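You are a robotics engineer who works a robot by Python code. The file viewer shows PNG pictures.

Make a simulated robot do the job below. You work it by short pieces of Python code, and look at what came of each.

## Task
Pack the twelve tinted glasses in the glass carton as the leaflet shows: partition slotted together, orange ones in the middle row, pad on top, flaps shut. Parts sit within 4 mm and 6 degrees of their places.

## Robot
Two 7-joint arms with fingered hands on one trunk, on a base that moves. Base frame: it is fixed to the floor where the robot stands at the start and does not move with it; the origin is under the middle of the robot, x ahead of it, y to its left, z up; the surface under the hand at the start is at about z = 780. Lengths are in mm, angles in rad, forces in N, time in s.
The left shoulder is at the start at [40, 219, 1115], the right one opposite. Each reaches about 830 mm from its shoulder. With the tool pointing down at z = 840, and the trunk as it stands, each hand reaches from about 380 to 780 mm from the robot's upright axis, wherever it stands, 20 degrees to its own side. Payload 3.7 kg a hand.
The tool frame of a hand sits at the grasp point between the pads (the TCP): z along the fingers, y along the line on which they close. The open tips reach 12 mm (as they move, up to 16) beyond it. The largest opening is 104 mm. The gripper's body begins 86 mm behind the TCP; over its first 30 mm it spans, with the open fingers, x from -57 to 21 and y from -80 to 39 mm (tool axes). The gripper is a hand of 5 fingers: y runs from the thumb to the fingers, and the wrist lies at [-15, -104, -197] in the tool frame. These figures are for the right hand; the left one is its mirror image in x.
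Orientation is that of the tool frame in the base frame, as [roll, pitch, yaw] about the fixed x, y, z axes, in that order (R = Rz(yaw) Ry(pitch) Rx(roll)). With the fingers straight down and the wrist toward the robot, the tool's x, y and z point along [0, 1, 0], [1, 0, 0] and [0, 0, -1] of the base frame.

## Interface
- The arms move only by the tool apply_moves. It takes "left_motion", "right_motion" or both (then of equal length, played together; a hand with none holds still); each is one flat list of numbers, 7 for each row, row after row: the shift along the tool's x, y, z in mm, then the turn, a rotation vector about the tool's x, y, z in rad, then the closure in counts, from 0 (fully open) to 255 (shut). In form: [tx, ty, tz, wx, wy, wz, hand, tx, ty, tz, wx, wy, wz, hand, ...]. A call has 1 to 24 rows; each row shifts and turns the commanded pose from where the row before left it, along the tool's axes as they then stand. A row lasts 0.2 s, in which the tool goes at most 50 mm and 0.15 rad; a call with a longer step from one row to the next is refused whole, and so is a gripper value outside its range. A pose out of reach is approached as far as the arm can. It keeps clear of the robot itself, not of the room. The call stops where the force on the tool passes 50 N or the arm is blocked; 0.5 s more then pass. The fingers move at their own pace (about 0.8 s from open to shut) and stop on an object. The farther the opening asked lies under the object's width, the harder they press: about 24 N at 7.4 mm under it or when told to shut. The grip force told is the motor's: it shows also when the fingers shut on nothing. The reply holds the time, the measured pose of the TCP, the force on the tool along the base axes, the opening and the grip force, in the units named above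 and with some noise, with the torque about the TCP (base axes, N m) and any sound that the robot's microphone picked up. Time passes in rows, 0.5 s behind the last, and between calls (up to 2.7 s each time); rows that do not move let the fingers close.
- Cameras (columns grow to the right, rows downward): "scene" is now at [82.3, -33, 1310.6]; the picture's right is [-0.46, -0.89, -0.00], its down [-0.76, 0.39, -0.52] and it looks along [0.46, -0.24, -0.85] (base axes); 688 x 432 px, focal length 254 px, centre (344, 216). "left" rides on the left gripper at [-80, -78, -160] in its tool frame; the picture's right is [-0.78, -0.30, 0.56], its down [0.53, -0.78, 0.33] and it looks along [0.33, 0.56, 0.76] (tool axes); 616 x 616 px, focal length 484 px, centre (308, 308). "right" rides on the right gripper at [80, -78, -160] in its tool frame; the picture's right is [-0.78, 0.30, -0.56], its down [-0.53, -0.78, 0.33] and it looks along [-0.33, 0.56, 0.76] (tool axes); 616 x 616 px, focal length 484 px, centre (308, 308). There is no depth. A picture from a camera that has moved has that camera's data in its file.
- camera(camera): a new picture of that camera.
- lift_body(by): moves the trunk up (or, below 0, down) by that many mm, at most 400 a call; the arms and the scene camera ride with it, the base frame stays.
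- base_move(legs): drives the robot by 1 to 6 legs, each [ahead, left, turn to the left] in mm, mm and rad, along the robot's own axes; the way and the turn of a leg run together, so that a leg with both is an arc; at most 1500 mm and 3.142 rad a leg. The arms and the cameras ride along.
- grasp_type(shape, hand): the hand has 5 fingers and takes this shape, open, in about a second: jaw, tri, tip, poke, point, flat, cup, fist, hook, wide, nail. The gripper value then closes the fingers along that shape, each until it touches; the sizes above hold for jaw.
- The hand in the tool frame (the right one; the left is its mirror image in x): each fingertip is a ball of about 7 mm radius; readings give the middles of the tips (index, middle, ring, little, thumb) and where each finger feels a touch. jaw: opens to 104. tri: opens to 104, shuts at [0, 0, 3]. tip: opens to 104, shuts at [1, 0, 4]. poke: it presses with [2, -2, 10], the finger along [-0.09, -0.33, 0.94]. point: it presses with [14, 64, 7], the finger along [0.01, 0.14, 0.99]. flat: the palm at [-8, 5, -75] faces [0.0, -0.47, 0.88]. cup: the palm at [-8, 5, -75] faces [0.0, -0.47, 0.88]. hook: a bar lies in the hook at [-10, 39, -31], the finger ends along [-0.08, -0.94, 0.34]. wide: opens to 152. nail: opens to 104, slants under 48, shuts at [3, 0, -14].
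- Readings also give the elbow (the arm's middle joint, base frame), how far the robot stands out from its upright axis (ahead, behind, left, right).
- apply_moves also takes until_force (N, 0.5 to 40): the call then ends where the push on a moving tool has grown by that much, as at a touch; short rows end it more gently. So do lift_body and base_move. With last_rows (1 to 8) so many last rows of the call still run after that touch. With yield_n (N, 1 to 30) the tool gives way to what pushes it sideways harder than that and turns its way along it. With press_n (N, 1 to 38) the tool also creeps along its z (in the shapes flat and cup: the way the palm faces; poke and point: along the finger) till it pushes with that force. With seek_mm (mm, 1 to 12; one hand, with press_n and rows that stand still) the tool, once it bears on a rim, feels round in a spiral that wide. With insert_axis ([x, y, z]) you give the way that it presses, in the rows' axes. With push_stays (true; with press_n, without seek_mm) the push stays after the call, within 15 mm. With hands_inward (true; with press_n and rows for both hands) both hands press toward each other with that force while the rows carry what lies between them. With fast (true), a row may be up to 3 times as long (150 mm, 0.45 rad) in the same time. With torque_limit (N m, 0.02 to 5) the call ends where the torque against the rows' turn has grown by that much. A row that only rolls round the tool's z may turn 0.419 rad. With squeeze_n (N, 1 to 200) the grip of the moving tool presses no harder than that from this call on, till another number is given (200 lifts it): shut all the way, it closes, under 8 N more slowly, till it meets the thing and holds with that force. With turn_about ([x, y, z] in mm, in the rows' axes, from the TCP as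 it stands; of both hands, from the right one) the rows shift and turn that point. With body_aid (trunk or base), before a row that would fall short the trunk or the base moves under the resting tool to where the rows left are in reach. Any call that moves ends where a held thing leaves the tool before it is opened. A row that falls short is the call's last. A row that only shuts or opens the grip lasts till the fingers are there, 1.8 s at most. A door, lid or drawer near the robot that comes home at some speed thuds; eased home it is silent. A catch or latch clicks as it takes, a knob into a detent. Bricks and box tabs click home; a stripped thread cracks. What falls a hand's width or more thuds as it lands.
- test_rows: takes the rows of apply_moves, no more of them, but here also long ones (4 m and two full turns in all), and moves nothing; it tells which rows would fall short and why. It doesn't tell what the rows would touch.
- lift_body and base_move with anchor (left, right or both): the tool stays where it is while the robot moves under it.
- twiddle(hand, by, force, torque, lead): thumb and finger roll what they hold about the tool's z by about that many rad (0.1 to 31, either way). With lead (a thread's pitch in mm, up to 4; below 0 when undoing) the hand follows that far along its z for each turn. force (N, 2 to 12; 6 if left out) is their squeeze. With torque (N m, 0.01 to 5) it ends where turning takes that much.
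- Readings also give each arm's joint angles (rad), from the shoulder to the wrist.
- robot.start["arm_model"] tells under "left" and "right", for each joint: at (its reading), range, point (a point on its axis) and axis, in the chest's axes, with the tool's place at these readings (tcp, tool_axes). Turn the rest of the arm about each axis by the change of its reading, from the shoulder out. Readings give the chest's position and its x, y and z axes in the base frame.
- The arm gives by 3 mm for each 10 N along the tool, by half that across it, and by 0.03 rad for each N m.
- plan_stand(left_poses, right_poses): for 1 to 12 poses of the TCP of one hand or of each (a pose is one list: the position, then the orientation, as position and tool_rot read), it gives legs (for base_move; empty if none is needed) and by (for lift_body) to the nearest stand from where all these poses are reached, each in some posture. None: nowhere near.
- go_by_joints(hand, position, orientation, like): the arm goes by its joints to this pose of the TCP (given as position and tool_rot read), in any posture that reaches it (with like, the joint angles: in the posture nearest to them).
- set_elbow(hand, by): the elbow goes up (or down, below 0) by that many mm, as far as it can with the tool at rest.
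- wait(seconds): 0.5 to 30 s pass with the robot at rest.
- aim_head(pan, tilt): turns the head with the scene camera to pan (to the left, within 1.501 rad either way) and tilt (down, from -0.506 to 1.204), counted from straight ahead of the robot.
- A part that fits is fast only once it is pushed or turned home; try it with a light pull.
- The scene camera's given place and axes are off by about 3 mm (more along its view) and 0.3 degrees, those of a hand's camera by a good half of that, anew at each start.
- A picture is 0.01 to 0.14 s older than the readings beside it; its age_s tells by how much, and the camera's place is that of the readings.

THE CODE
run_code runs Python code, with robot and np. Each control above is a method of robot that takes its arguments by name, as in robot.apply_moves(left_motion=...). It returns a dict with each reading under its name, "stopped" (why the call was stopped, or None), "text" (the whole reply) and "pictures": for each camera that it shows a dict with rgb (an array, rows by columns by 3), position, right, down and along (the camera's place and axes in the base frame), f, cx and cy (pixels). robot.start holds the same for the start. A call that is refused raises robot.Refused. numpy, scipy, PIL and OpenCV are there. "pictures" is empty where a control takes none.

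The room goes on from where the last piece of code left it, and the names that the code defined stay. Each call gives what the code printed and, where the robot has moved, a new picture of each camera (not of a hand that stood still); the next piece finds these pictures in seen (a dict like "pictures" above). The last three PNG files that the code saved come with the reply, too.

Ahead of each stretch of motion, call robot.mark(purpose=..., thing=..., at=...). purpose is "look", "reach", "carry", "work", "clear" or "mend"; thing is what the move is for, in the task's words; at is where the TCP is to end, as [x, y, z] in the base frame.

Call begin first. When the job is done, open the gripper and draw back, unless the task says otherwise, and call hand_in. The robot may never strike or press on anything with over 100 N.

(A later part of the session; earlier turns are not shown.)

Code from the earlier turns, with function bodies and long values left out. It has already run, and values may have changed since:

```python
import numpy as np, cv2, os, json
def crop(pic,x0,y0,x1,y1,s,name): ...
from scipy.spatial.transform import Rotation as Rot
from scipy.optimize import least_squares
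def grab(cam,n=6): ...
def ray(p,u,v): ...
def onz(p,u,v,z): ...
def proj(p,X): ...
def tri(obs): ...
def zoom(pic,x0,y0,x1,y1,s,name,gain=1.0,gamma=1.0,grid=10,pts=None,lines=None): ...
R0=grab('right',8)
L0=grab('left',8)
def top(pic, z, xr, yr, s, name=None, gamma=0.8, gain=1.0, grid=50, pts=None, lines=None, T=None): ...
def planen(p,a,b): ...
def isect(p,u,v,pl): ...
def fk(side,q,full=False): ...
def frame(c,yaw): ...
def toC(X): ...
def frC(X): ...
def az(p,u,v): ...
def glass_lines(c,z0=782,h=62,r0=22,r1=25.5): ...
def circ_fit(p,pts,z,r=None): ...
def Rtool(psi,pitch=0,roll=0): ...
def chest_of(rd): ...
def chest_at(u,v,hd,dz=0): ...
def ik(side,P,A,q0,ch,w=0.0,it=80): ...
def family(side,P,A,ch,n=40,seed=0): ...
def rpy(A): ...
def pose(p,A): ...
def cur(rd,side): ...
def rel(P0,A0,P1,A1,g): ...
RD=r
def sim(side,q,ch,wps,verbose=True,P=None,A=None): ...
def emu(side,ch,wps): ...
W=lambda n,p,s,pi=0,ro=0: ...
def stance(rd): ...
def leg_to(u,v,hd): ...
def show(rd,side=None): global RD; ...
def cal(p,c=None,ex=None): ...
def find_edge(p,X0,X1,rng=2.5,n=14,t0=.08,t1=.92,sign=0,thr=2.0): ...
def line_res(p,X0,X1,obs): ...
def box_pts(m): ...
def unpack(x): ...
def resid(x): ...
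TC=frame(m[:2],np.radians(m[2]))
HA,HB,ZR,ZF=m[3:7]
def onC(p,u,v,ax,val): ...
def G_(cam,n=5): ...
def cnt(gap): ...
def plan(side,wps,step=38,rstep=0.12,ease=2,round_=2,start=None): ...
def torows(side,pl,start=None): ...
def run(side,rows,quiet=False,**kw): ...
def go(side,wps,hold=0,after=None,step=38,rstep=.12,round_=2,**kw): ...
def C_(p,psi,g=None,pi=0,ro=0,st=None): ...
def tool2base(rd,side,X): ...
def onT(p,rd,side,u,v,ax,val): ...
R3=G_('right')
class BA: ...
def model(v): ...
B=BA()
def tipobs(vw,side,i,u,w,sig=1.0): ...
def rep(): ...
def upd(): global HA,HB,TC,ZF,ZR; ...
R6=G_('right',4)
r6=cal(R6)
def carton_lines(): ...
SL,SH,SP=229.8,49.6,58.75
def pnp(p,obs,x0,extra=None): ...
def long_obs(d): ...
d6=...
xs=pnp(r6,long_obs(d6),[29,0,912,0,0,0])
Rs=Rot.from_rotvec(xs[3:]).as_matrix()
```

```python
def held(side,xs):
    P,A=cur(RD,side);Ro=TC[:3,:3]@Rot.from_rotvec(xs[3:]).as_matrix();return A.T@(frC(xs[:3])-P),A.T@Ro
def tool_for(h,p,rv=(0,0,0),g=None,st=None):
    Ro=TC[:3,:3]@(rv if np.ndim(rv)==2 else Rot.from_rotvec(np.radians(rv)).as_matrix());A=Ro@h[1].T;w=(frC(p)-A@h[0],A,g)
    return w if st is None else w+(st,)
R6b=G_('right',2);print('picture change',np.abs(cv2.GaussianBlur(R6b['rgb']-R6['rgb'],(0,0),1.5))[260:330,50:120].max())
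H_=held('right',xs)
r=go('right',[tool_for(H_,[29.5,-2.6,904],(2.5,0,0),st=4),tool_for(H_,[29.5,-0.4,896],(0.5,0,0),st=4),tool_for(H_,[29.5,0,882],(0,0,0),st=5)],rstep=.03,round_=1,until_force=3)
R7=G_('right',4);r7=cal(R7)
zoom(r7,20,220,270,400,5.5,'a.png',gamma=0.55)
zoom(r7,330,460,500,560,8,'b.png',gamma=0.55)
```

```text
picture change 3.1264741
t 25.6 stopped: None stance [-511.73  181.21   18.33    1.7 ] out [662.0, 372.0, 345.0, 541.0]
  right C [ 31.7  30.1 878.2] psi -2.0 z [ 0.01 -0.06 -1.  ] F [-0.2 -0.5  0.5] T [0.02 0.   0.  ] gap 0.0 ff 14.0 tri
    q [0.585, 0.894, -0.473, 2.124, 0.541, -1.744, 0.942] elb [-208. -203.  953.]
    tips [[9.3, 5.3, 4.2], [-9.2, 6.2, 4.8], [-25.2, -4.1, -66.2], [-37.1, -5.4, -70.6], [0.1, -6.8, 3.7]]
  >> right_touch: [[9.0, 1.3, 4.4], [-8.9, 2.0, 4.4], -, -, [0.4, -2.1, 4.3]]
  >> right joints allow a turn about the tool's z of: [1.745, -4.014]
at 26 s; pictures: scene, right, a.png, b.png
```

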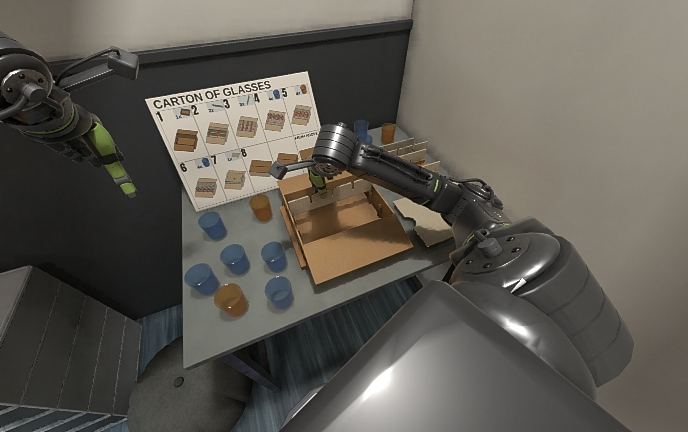

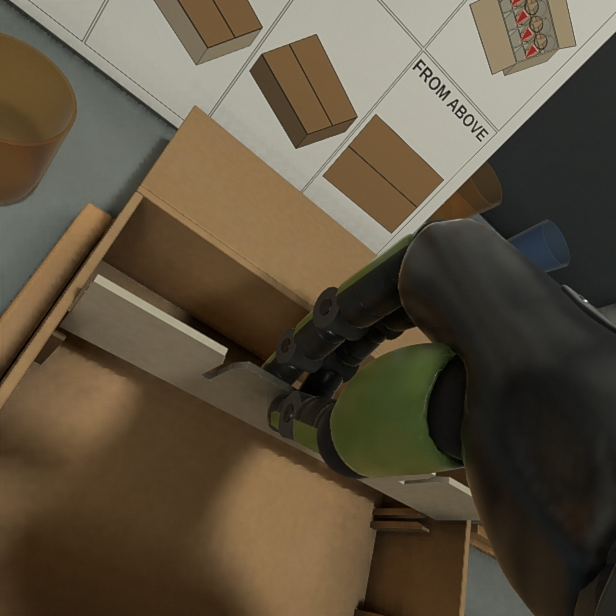

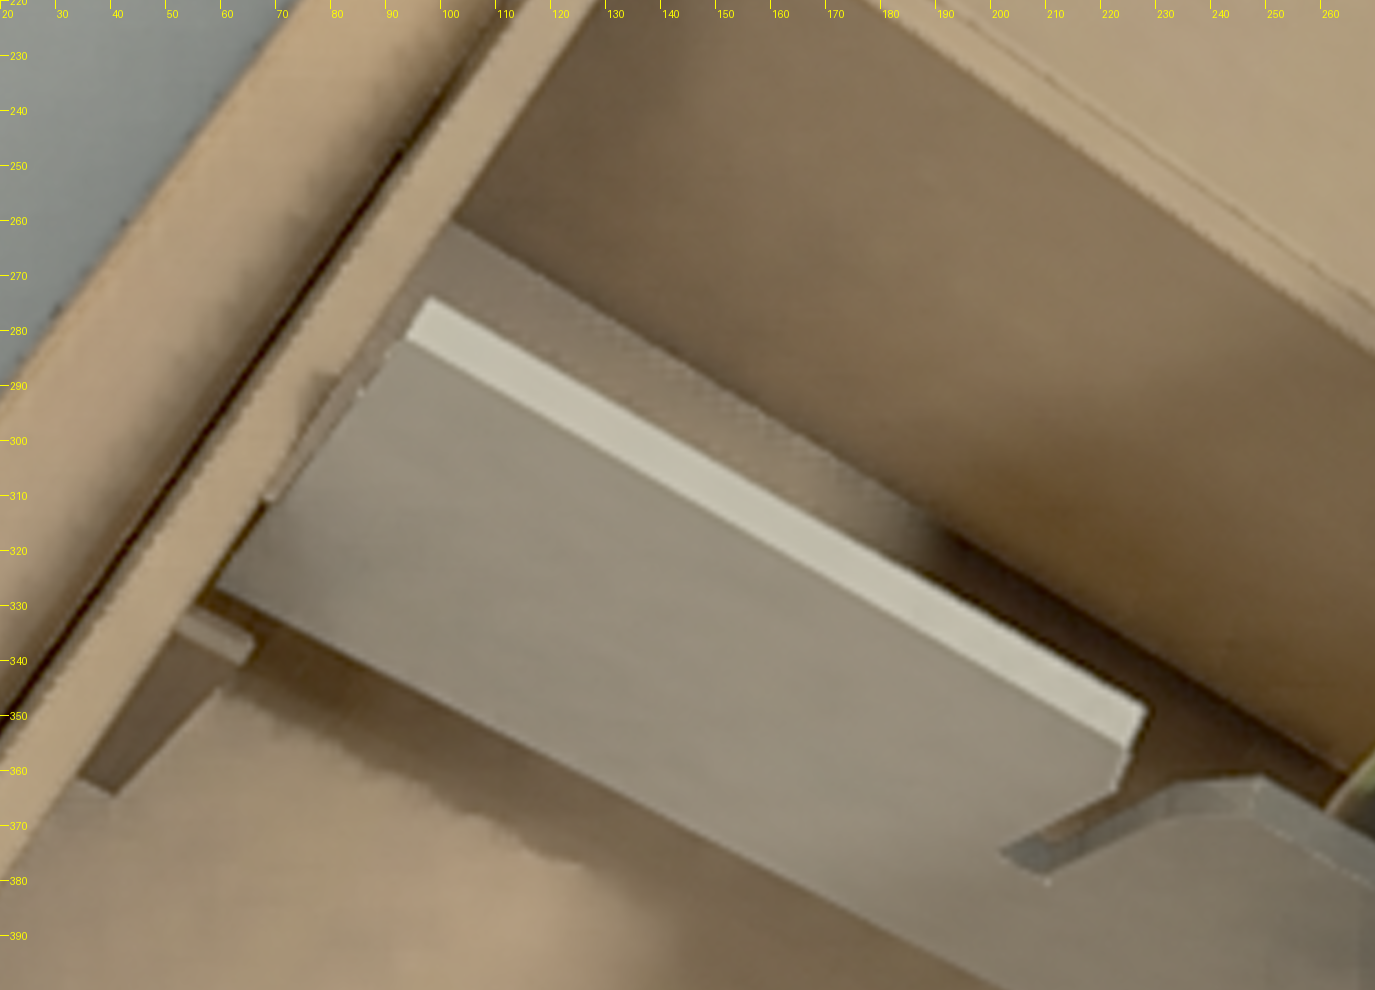

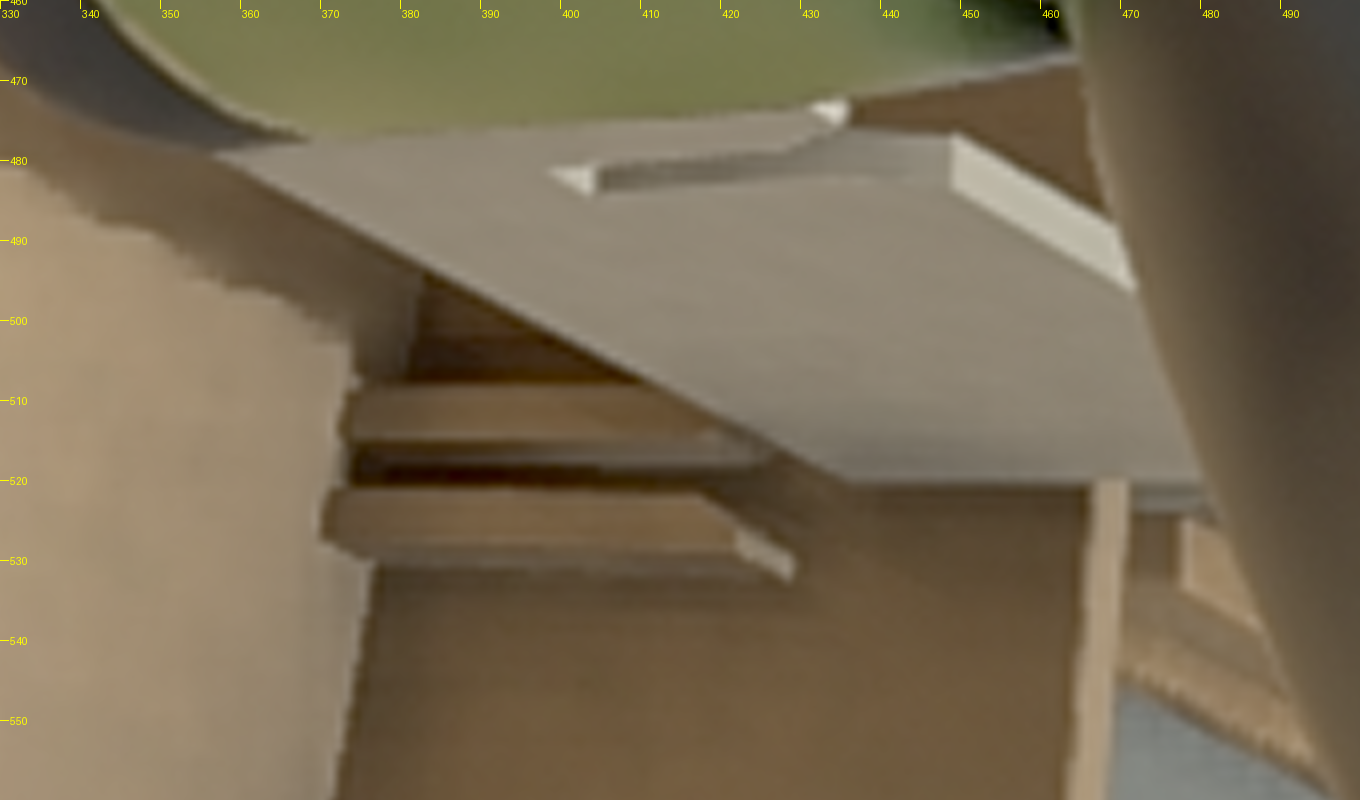

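```python
d7=dict(tlf=(98,273.7),tln=(93.5,280.8),bl=(59,326),l1n=(225,356.2),l1f=(228.5,349),l2n=(247,367.8),l2f=(249.7,360.8),lb1=(201.5,375),lb2=(210,379.3),r1n=(435.7,476),r2n=(448.7,483.5),r2f=(449.3,476.5),rb1=(398.5,481.3),rb2=(404,484.3),br=(435.5,520.2))
xs=pnp(r7,long_obs(d7),[29,0,882,0,0,0]);print(xs[:3],np.degrees(xs[3:]),toC(RD['right_position']))
Rs=Rot.from_rotvec(xs[3:]).as_matrix();print('bottom ends',np.array([[0,SL/2,-SH],[0,-SL/2,-SH]])@Rs.T+xs[:3])
print('floor',[onC(r7,*q,2,ZF).round(1) for q in[(40.5,364.7),(373.5,508.5),(372.3,514.5),(371.2,521),(369.8,527)]])
print('left top',[onC(r7,*q,2,828.5).round(1) for q in[(66.5,337),(64,340.7)]],'wall',onC(r7,52,334,2,ZR),onC(r7,466,525,2,ZR))
```

```text
res [0.3 0.  0.3 0.1 0.6 0.1 0.5 0.2 0.2 0.  0.2 0.3 0.4 0.4 0.6 0.1 0.7 0.5 0.4 0.2 0.2 0.1 0.2 0.6 1.1 0.2 0.4 0.3 0.1 0. ]
[ 30.08   1.16 881.43] [-0.54  0.73  0.69] [ 31.75  30.14 878.2 ]
bottom ends [[  28.06  115.57  830.76]
 [  30.85 -114.21  832.92]]
floor [array([ 22.4, 111.2, 787.1]), array([  33.8, -107.1,  787.1]), array([  29.9, -107. ,  787.1]), array([  25.8, -107.1,  787.1]), array([  22. , -106.9,  787.1])]
left top [array([ 25. , 110.7, 828.5]), array([ 23.2, 110.7, 828.5])] wall [ 13.99 116.72 855.49] [  26.53 -112.58  855.49]
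at 26 s; pictures: none, as the robot has not moved
```

```python
def CP(n):
    su=1 if n[-2]=='F' else -1;sv=1 if n[-1]=='L' else -1;return frC([su*HB,sv*HA,ZF if n[0]=='f' else ZR])
def reg(p,edges,pts=(),rng=(5,2),name=None,sig=(1.5,.3)):
    """edges: (nameA,nameB,t0,t1,sign); returns picture with pose registered on carton"""
    ex=np.zeros(6)
    for rg in rng:
        q=cal(p,None,ex);O=[]
        for a,b,t0,t1,*sg in edges:
            A_,B_=(CP(a),CP(b)) if isinstance(a,str) else (frC(a),frC(b))
            o=find_edge(q,A_,B_,rng=rg,n=10,t0=t0,t1=t1,thr=1.0,sign=sg[0] if sg else 0)
            if len(o):O.append((a,b,A_,B_,o))
        def f(e):
            q=cal(p,None,e);return np.concatenate([line_res(q,A_,B_,o)/.6 for _,_,A_,B_,o in O]+[(proj(q,frC(X))-u)/.5 for X,u in pts]+[e[:3]/sig[0],e[3:]/sig[1]])
        ex=least_squares(f,ex,loss='soft_l1').x
    q=cal(p,None,ex);print('reg: dpos(C)',(ex[:3]@TC[:3,:3]).round(1),'drot',(ex[3:]@TC[:3,:3]).round(2),[(a,b,len(o),np.median(line_res(q,A_,B_,o)).round(1)) for a,b,A_,B_,o in O],[(proj(q,frC(X))-u).round(1) for X,u in pts])
    return q
q6=reg(R6,[('FL','FR',.02,.25),('NL','FL',.35,.6),('NL','FL',.87,.98),('FR','NR',.35,.55),('fFR','fNR',.45,.6)],[((HB,HA,ZR),(132,232.3)),((23.5,HA-6,ZF),(48.5,379)),((35.4,-HA+6,ZF),(360,514)),((23.5,-HA+6,ZF),(356,531.5))])
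q7=reg(R7,[('FL','FR',.02,.35),('NL','FL',.45,.98),('FR','NR',.35,.55),('fFR','fNR',.45,.6),('fFL','fFR',.05,.2)],[((23.5,HA-6,ZF),(40.5,364.7)),((35.4,-HA+6,ZF),(373.5,508.5)),((23.5,-HA+6,ZF),(369.8,527))])
xq=pnp(q7,long_obs(d7),[29,0,882,0,0,0]);print(xq[:3],np.degrees(xq[3:]))
Rs=Rot.from_rotvec(xq[3:]).as_matrix();print('bottom ends',np.array([[0,SL/2,-SH],[0,-SL/2,-SH]])@Rs.T+xq[:3])
print([onC(q7,*q,2,ZF).round(1) for q in[(40.5,364.7),(373.5,508.5),(372.3,514.5),(371.2,521),(369.8,527)]])
p=robot.camera(camera='right')['pictures']['right'];print(p['position'],R7['position'],p['along'],R7['along'],tool2base(RD,'right',[80,-78,-160]))
```

```text
reg: dpos(C) [-0.9  0.3  0.1] drot [-0.15 -0.13 -0.03] [('FL', 'FR', 10, np.float64(-0.1)), ('NL', 'FL', 7, np.float64(-0.0)), ('NL', 'FL', 10, np.float64(0.1)), ('FR', 'NR', 10, np.float64(0.1)), ('fFR', 'fNR', 10, np.float64(-0.2))] [array([0.6, 0.1]), array([ 0.4, -0.1]), array([0.4, 0. ]), array([0.4, 0.1])]
reg: dpos(C) [ 0.9 -0.2  0.7] drot [-0.25  0.05  0.07] [('FL', 'FR', 10, np.float64(0.1)), ('NL', 'FL', 10, np.float64(0.1)), ('FR', 'NR', 10, np.float64(0.1)), ('fFR', 'fNR', 10, np.float64(-0.0)), ('fFL', 'fFR', 10, np.float64(-0.1))] [array([ 0.3, -0.4]), array([ 0.3, -0.1]), array([0.6, 0.2])]
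res [0.3 0.  0.3 0.1 0.6 0.1 0.5 0.2 0.2 0.  0.2 0.3 0.4 0.4 0.6 0.1 0.7 0.5 0.4 0.2 0.2 0.1 0.2 0.6 1.1 0.2 0.4 0.3 0.1 0. ]
[ 31.01   0.44 882.59] [-0.79  0.77  0.76]
bottom ends [[  28.81  114.63  831.42]
 [  31.88 -115.13  834.57]]
[array([ 23.3, 110. , 787.1]), array([  35.3, -109.8,  787.1]), array([  31.4, -109.7,  787.1]), array([  27.3, -109.8,  787.1]), array([  23.5, -109.5,  787.1])]
[ 347.1  -49.6 1030.7] [ 347.1  -49.6 1030.7] [ 0.48 -0.48 -0.73] [ 0.48 -0.48 -0.73] [ 348.31  -48.92 1031.71]
at 26 s; pictures: none, as the robot has not moved
```

```python
H_=held('right',xq)
r=go('right',[tool_for(H_,[29.4,0,879],st=3),tool_for(H_,[29.4,0,870],st=3),tool_for(H_,[29.4,0,835.5],st=5)],rstep=.01,round_=1,until_force=4)
R8=G_('right',3);r8=cal(R8)
zoom(r8,0,100,500,600,2.4,'a.png',gamma=0.55,grid=20,lines=carton_lines())
```

```text
t 28.8 stopped: None stance [-512.01  181.07   18.33    1.7 ] out [662.0, 372.0, 345.0, 542.0]
  right C [ 31.7  28.  831.1] psi -2.7 z [ 0.03 -0.05 -1.  ] F [-0.4 -0.7  2.1] T [ 0.   -0.02 -0.02] gap 0.0 ff 13.7 tri
    q [0.457, 0.897, -0.494, 2.101, 0.44, -1.607, 0.988] elb [-229. -208.  940.]
    tips [[9.3, 5.3, 4.2], [-9.2, 6.2, 4.8], [-25.2, -4.1, -66.2], [-37.1, -5.4, -70.6], [0.1, -6.8, 3.7]]
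  >> right_touch: [[9.8, 1.5, 4.2], [-8.8, 1.6, 3.9], -, -, [-0.4, -2.3, 4.7]]
  >> right joints allow a turn about the tool's z of: [0.524, -4.014]
at 29 s; pictures: scene, right, a.png
```

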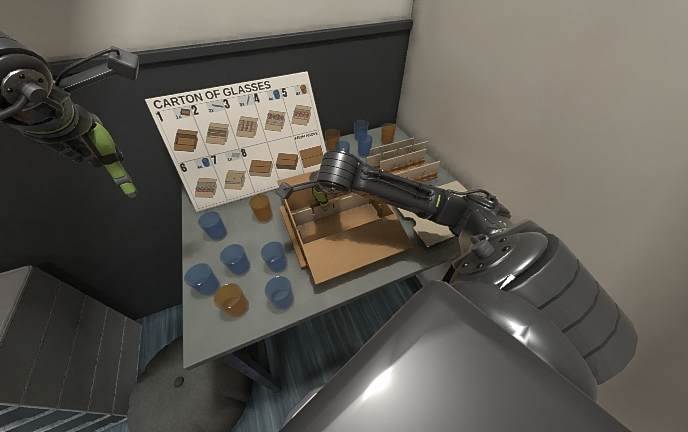

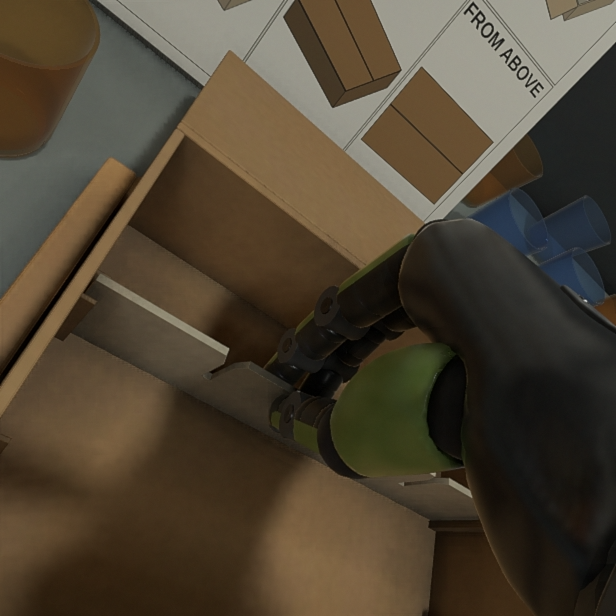

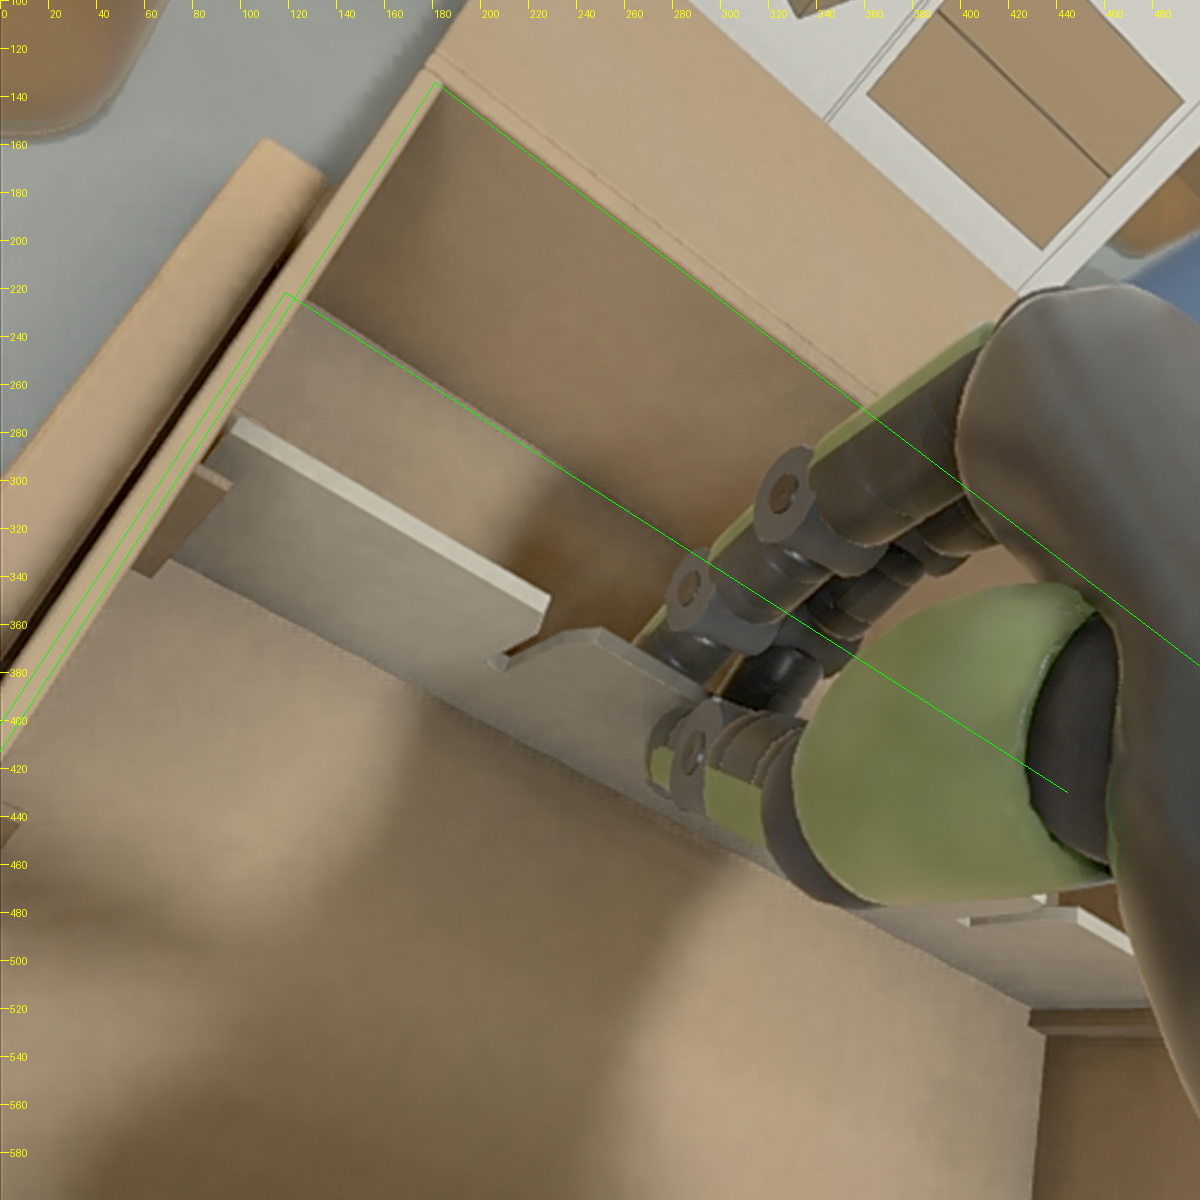

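```python
robot.mark(purpose='clear',thing='long partition strip',at=[*map(float,frC([31.7,28,890]))])
run('right',[[0,0,0,0,0,0,cnt(14)]],quiet=True)
P,A=cur(RD,'right')
robot.mark(purpose='reach',thing='second long partition strip',at=[*map(float,frC([165.3,-255.2,835.5]))])
r=go('right',[(P+[0,0,20],A,cnt(14),14),C_([35,20,892],-1,cnt(14),st=28),C_([150,-225,892],0,cnt(13)),C_([165.3,-255.2,875],0,st=22),C_([165.3,-255.2,851],0,st=14)],hold=1)
R9=G_('right',3);r9=cal(R9)
rack_lines=lambda idx:[frC([[B.v['su'][i],-198.6 if i%2==0 else -169.3,839.1],[B.v['su'][i],-370,839.1]]) for i in idx]
zoom(r9,40,130,400,520,3,'a.png',gamma=0.55,pts=tool2base(RD,'right',RD['right_fingertips']),lines=rack_lines([0,1,2]))
```

```text
t 34.0 stopped: None stance [-510.55  180.79   18.33    0.5 ] out [662.0, 372.0, 345.0, 694.0]
  right C [ 163.6 -253.9  850.3] psi -0.3 z [-0.01  0.   -1.  ] F [-0.1 -0.3 -0.3] T [0.01 0.01 0.  ] gap 11.0 ff 0.0 tri
    q [0.552, 1.122, -0.187, 1.15, 1.037, -1.119, 0.023] elb [-228. -252. 1006.]
    tips [[9.1, 13.9, 4.1], [-8.9, 12.8, 4.7], [-25.2, -7.9, -54.9], [-36.2, -9.3, -62.5], [0.1, -15.3, 3.8]]
  >> right joints allow a turn about the tool's z of: [1.745, -0.698]
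at 34 s; pictures: scene, right, a.png
```

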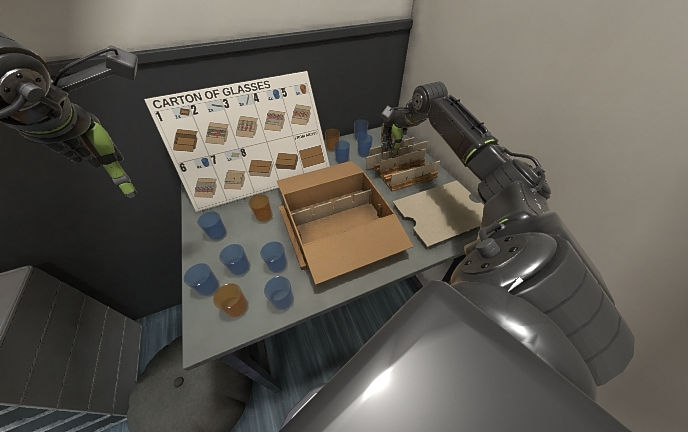

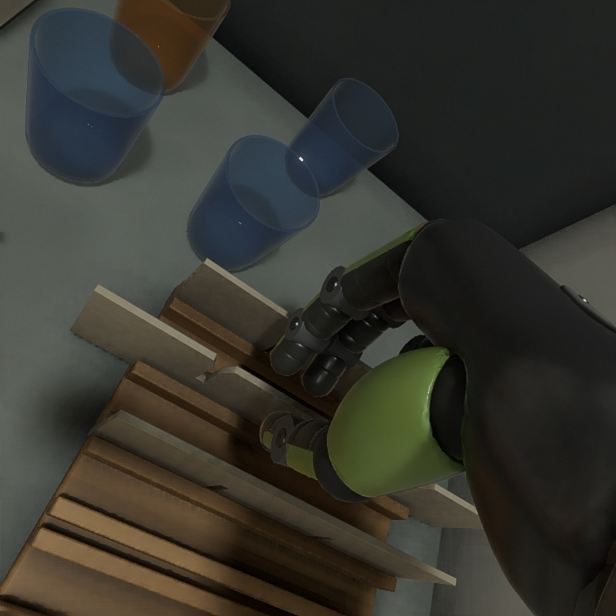

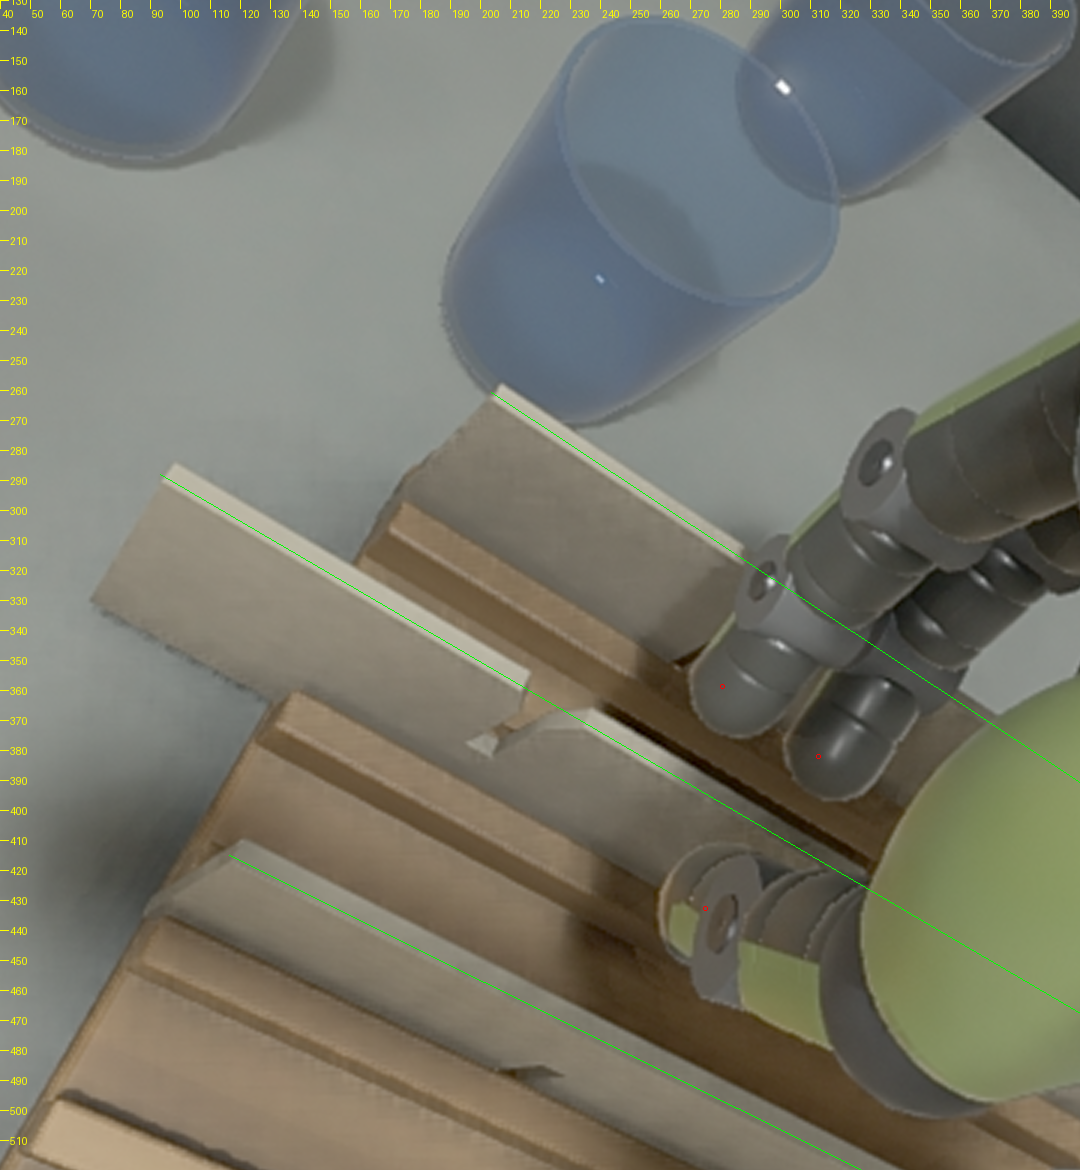

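```python
r=go('right',[C_([165.5,-255.5,835.3],0,cnt(13))],step=5,round_=1,until_force=3)
if not r['stopped'] and 'right_touch' not in r['text']:
    r=run('right',[[0,0,0,0,0,0,255]],squeeze_n=14)
    p=toC(RD['right_position'])
    robot.mark(purpose='carry',thing='second long partition strip',at=[*map(float,frC([-29.4,29.1,833]))])
    r=go('right',[C_([p[0],p[1],860],0,255,st=12),C_([p[0],p[1],905],0,st=25),C_([120,-190,930],0),C_([-22,10,928],0),C_([-29.4,29.1,914],0,st=15)],hold=1)
    R10=G_('right',4);r10=cal(R10)
    zoom(r10,20,220,270,400,5.5,'a.png',gamma=0.55)
    zoom(r10,330,460,500,560,8,'b.png',gamma=0.55)
```

```text
t 35.3 stopped: None stance [-510.55  180.79   18.33    0.4 ] out [662.0, 372.0, 345.0, 697.0]
  right C [ 167.4 -257.3  836.1] psi 0.2 z [ 0.  0. -1.] F [ 0.6 -0.4 -1.2] T [ 0.02  0.02 -0.01] gap 11.0 ff 0.1 tri
    q [0.536, 1.107, -0.185, 1.122, 1.038, -1.08, -0.007] elb [-232. -252. 1001.]
    tips [[9.1, 13.9, 4.1], [-8.9, 12.8, 4.7], [-25.2, -7.9, -54.9], [-36.2, -9.3, -62.5], [0.1, -15.3, 3.8]]
  >> right joints allow a turn about the tool's z of: [1.745, -0.698]
t 36.2 stopped: None stance [-510.55  180.79   18.33    0.4 ] out [662.0, 372.0, 345.0, 697.0]
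  right C [ 167.5 -257.2  836.4] psi 0.2 z [ 0.  0. -1.] F [0.3 0.2 0.3] T [ 0.   -0.01 -0.02] gap 0.1 ff 14.0 tri
    q [0.536, 1.107, -0.185, 1.122, 1.038, -1.08, -0.007] elb [-232. -252. 1001.]
    tips [[8.8, 6.3, 3.8], [-8.7, 7.1, 4.3], [-24.8, -6.6, -57.4], [-35.9, -8.5, -62.6], [-0.2, -6.0, 1.9]]
  >> left_mean force: [-0.09, 0.08, 0.26]
  >> right_mean force: [0.12, 0.36, -0.18]
  >> right_touch: [[8.8, 0.9, 4.1], [-9.4, 1.6, 4.7], -, -, [-0.1, -0.6, 2.7]]
  >> right joints allow a turn about the tool's z of: [1.745, -0.698]
t 40.0 stopped: None stance [-512.29  180.92   18.33    0.8 ] out [662.0, 373.0, 345.0, 565.0]
  right C [-31.4  30.2 915.2] psi -0.0 z [-0.  0. -1.] F [-0.3  0.6 -0.5] T [-0.01 -0.01  0.  ] gap 0.1 ff 13.8 tri
    q [0.569, 1.025, -0.394, 2.361, 0.752, -1.817, 1.087] elb [-221. -233.  980.]
    tips [[9.2, 6.9, 3.0], [-8.7, 7.1, 4.3], [-24.9, -5.0, -65.1], [-37.2, -5.7, -69.9], [-0.2, -6.0, 1.9]]
  >> right_touch: [[8.7, 2.0, 2.8], [-9.3, 1.6, 4.0], -, -, [-0.3, -0.9, 2.3]]
  >> right joints allow a turn about the tool's z of: [1.571, -4.189]
at 40 s; pictures: scene, right, a.png, b.png
```

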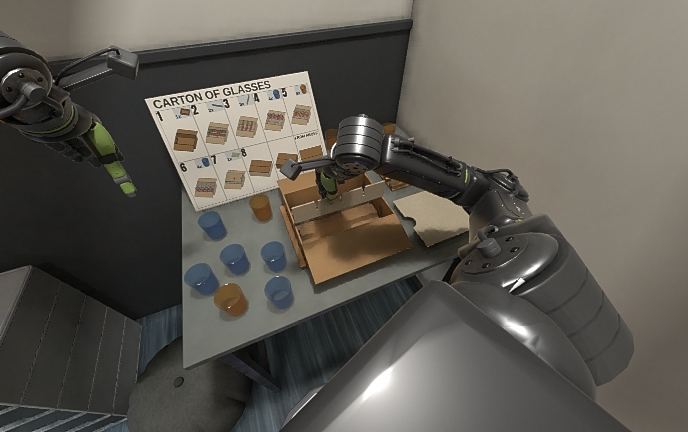

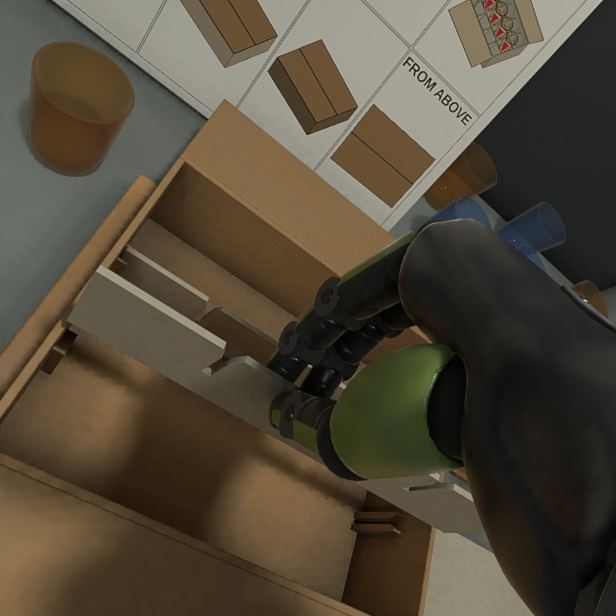

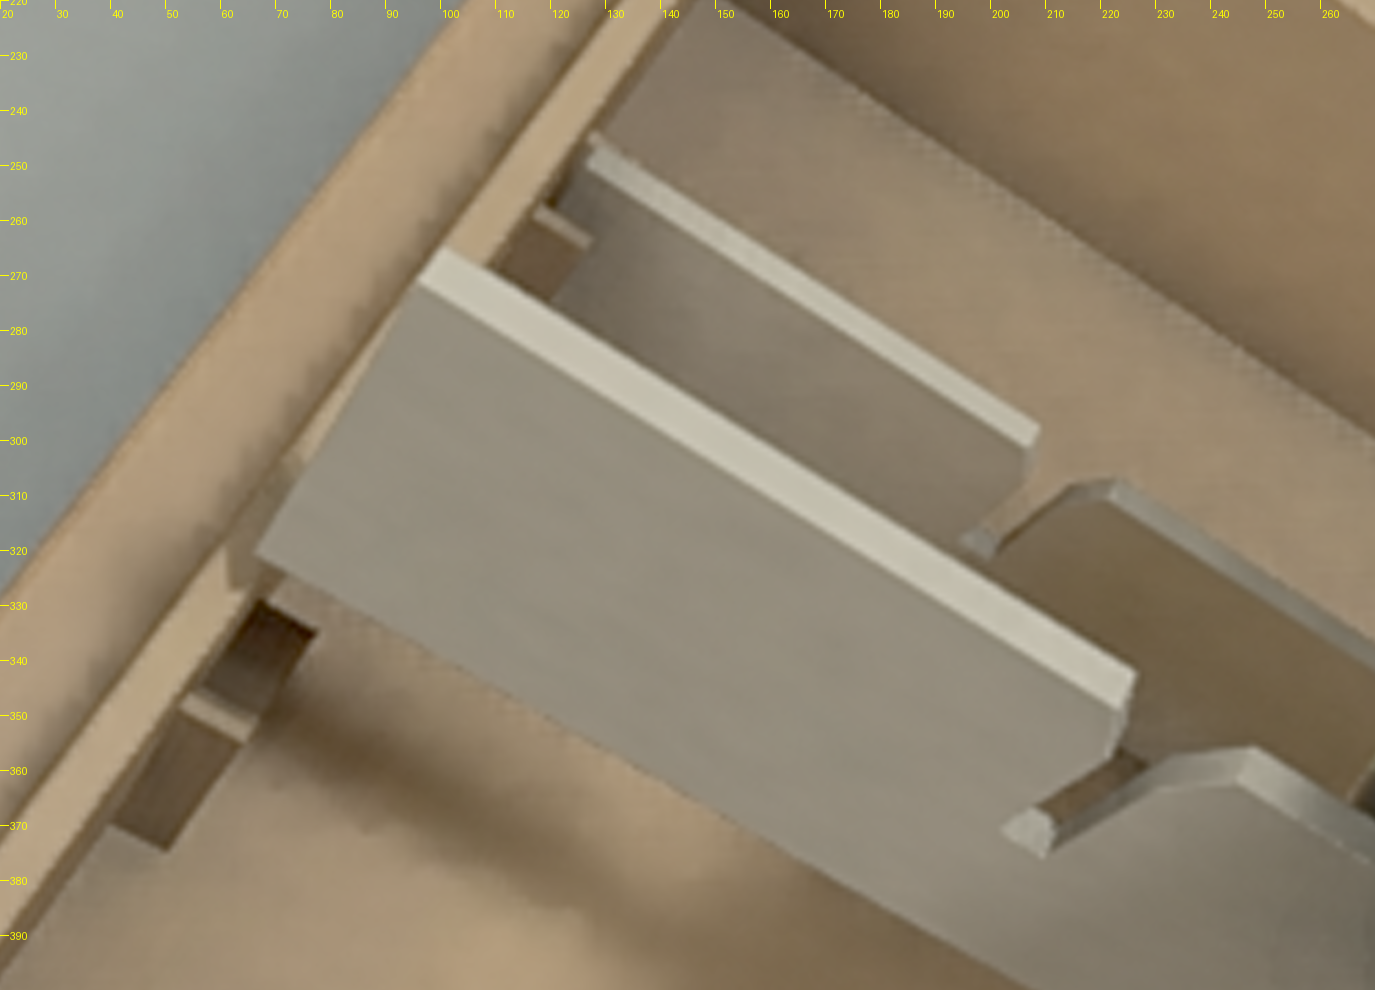

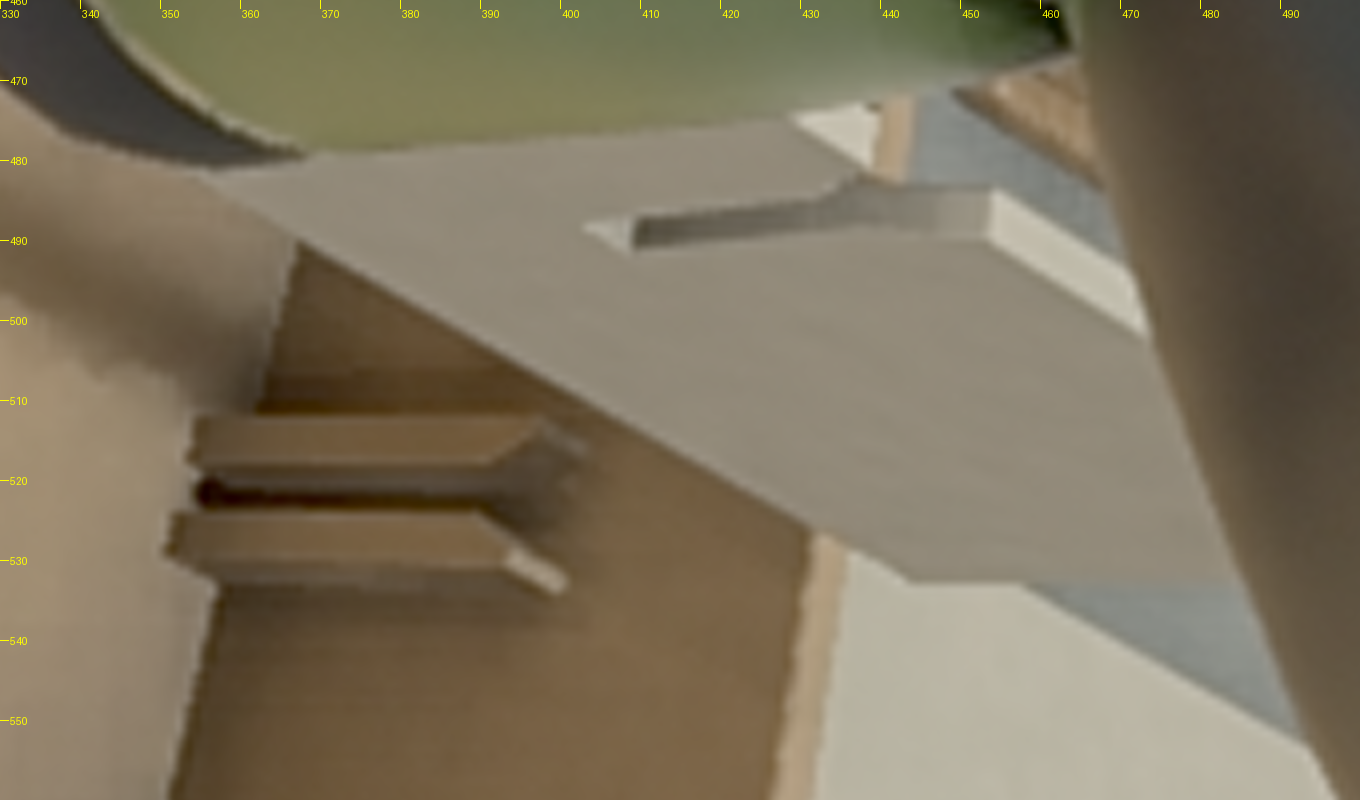

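```python
def camM(p):
    M=np.array([p['right'],p['down'],p['along']]).T;U,_,Vt=np.linalg.svd(M);return U@Vt
MOUNT={}
for s,ps in(('right',[(R0,robot.start),(R3,R3['rd'])]),('left',[(L0,robot.start)])):
    Ms=[];
    for p,rd in ps:
        P,A=cur(rd,s);Ms.append(A.T@camM(p));print(s,A.T@(p['position']-P),np.round(Ms[-1].T,4).tolist())
    MOUNT[s]=(np.mean([cur(rd,s)[1].T@(p['position']-cur(rd,s)[0]) for p,rd in ps],0),Rot.from_matrix(Ms).mean().as_matrix())
def settle(side,p=None):
    global RD
    if p is None:p=robot.camera(camera=side)['pictures'][side]
    A=camM(p)@MOUNT[side][1].T;P=np.array(p['position'])-A@MOUNT[side][0]
    d=(P-np.array(RD[side+'_position']))@TC[:3,:3];RD=dict(RD);RD[side+'_position']=P.tolist();RD[side+'_tool_rot']=rpy(A).tolist();return d
print('settled by',settle('right',R10))
d10=dict(tlf=(100.5,264.7),tln=(96,271.2),bl=(66.3,320.3),l1n=(223.3,349),l1f=(226.7,342.2),l2n=(245.2,362.5),l2f=(248.3,355.5),lb1=(202,371),lb2=(210,375.7),r1n=(439,481.3),r2n=(453.3,490.3),r2f=(454,483.5),rb1=(402.7,488.3),rb2=(408.7,491.5),br=(444,532.7))
q10=reg(R10,[('FL','FR',.02,.45),('NL','FL',.05,.25),('NL','FL',.6,.98),('FR','NR',.7,.85),('fFR','fNR',.75,.9),('fFL','fFR',.05,.3),('NL','NR',.05,.6)],[((-35.4,HA-6,ZF),(50,374.7)),((-23.5,-HA+6,ZF),(354.3,512)),((-35.4,-HA+6,ZF),(350.3,529.3))])
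def long_pose(q,d,x0):
    xq=pnp(q,long_obs(d),x0);print(xq[:3],np.degrees(xq[3:]))
    Rs=Rot.from_rotvec(xq[3:]).as_matrix();print('bottom ends',np.array([[0,SL/2,-SH],[0,-SL/2,-SH]])@Rs.T+xq[:3]);return xq
xq=long_pose(q10,d10,[-29,0,918,0,0,0])
print('first strip',[onC(q10,*q,2,ZF+SH).round(1) for q in[(127.7,247),(208,299.2),(222.3,309)]])
```

```text
right [  81.08  -77.52 -159.46] [[-0.7759, 0.295, -0.5576], [-0.5354, -0.7755, 0.3347], [-0.3337, 0.5582, 0.7597]]
right [  80.26  -78.18 -158.08] [[-0.7755, 0.2952, -0.5581], [-0.5351, -0.7764, 0.3329], [-0.335, 0.5568, 0.7601]]
left [ -82.32  -77.49 -159.11] [[-0.7757, -0.295, 0.5579], [0.5354, -0.7757, 0.3342], [0.3341, 0.5579, 0.7596]]
settled by [-0.36 -2.28  0.61]
reg: dpos(C) [-0.1  0.8  0.4] drot [-0.11  0.02  0.06] [('FL', 'FR', 10, np.float64(0.0)), ('NL', 'FL', 8, np.float64(-0.1)), ('NL', 'FL', 10, np.float64(0.2)), ('FR', 'NR', 10, np.float64(-0.0)), ('fFR', 'fNR', 10, np.float64(-0.1)), ('fFL', 'fFR', 10, np.float64(0.0)), ('NL', 'NR', 10, np.float64(-0.0))] [array([0.1, 0.6]), array([0.7, 0.3]), array([0.5, 0.2])]
res [0.3 0.1 0.  0.1 0.6 0.1 0.4 0.4 0.  0.6 0.4 0.2 0.7 0.3 0.7 0.3 0.1 0.8 0.1 0.  0.3 0.3 0.3 0.2 1.2 0.  0.1 0.3 0.  0.4]
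[-31.07   1.96 918.92] [ 0.34  2.18 -0.  ]
bottom ends [[ -32.94  117.15  870.04]
 [ -32.97 -112.64  868.68]]
first strip [array([ 29.7, 114.7, 836.7]), array([ 29.4,  63.5, 836.7]), array([ 29.1,  53.5, 836.7])]
at 40 s; pictures: none, as the robot has not moved
```

```python
H_=held('right',xq)
r=go('right',[tool_for(H_,[-29.4,0.5,909],(2,0,0),st=5),tool_for(H_,[-29.4,-2.0,904.5],(2,0,0),st=4),tool_for(H_,[-29.4,-0.3,896],(0.5,0,0),st=4),tool_for(H_,[-29.4,0,882],(0,0,0),st=5)],rstep=.03,round_=1,until_force=3)
R11=G_('right',4);r11=cal(R11);print(settle('right',R11))
zoom(r11,20,220,270,400,5.5,'a.png',gamma=0.55)
zoom(r11,330,460,500,560,8,'b.png',gamma=0.55)
```

```text
t 42.5 stopped: None stance [-512.4   181.     18.33    0.8 ] out [662.0, 373.0, 345.0, 569.0]
  right C [-29.3  27.7 876.7] psi 0.2 z [ 0.04 -0.   -1.  ] F [0.5 1.  1.3] T [-0.09 -0.01  0.  ] gap 0.1 ff 13.9 tri
    q [0.424, 1.047, -0.419, 2.365, 0.611, -1.681, 1.11] elb [-240. -247.  973.]
    tips [[7.9, 7.3, 4.2], [-8.3, 5.5, 3.1], [-25.2, -3.7, -66.3], [-36.7, -4.9, -70.1], [-0.2, -6.0, 1.9]]
  >> right_touch: [[8.3, 2.4, 3.5], [-8.3, 1.3, 3.4], -, -, [0.3, -1.2, 2.6]]
  >> right joints allow a turn about the tool's z of: [0.349, -4.189]
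[ 0.66 -0.23  1.02]
at 42 s; pictures: scene, right, a.png, b.png
```

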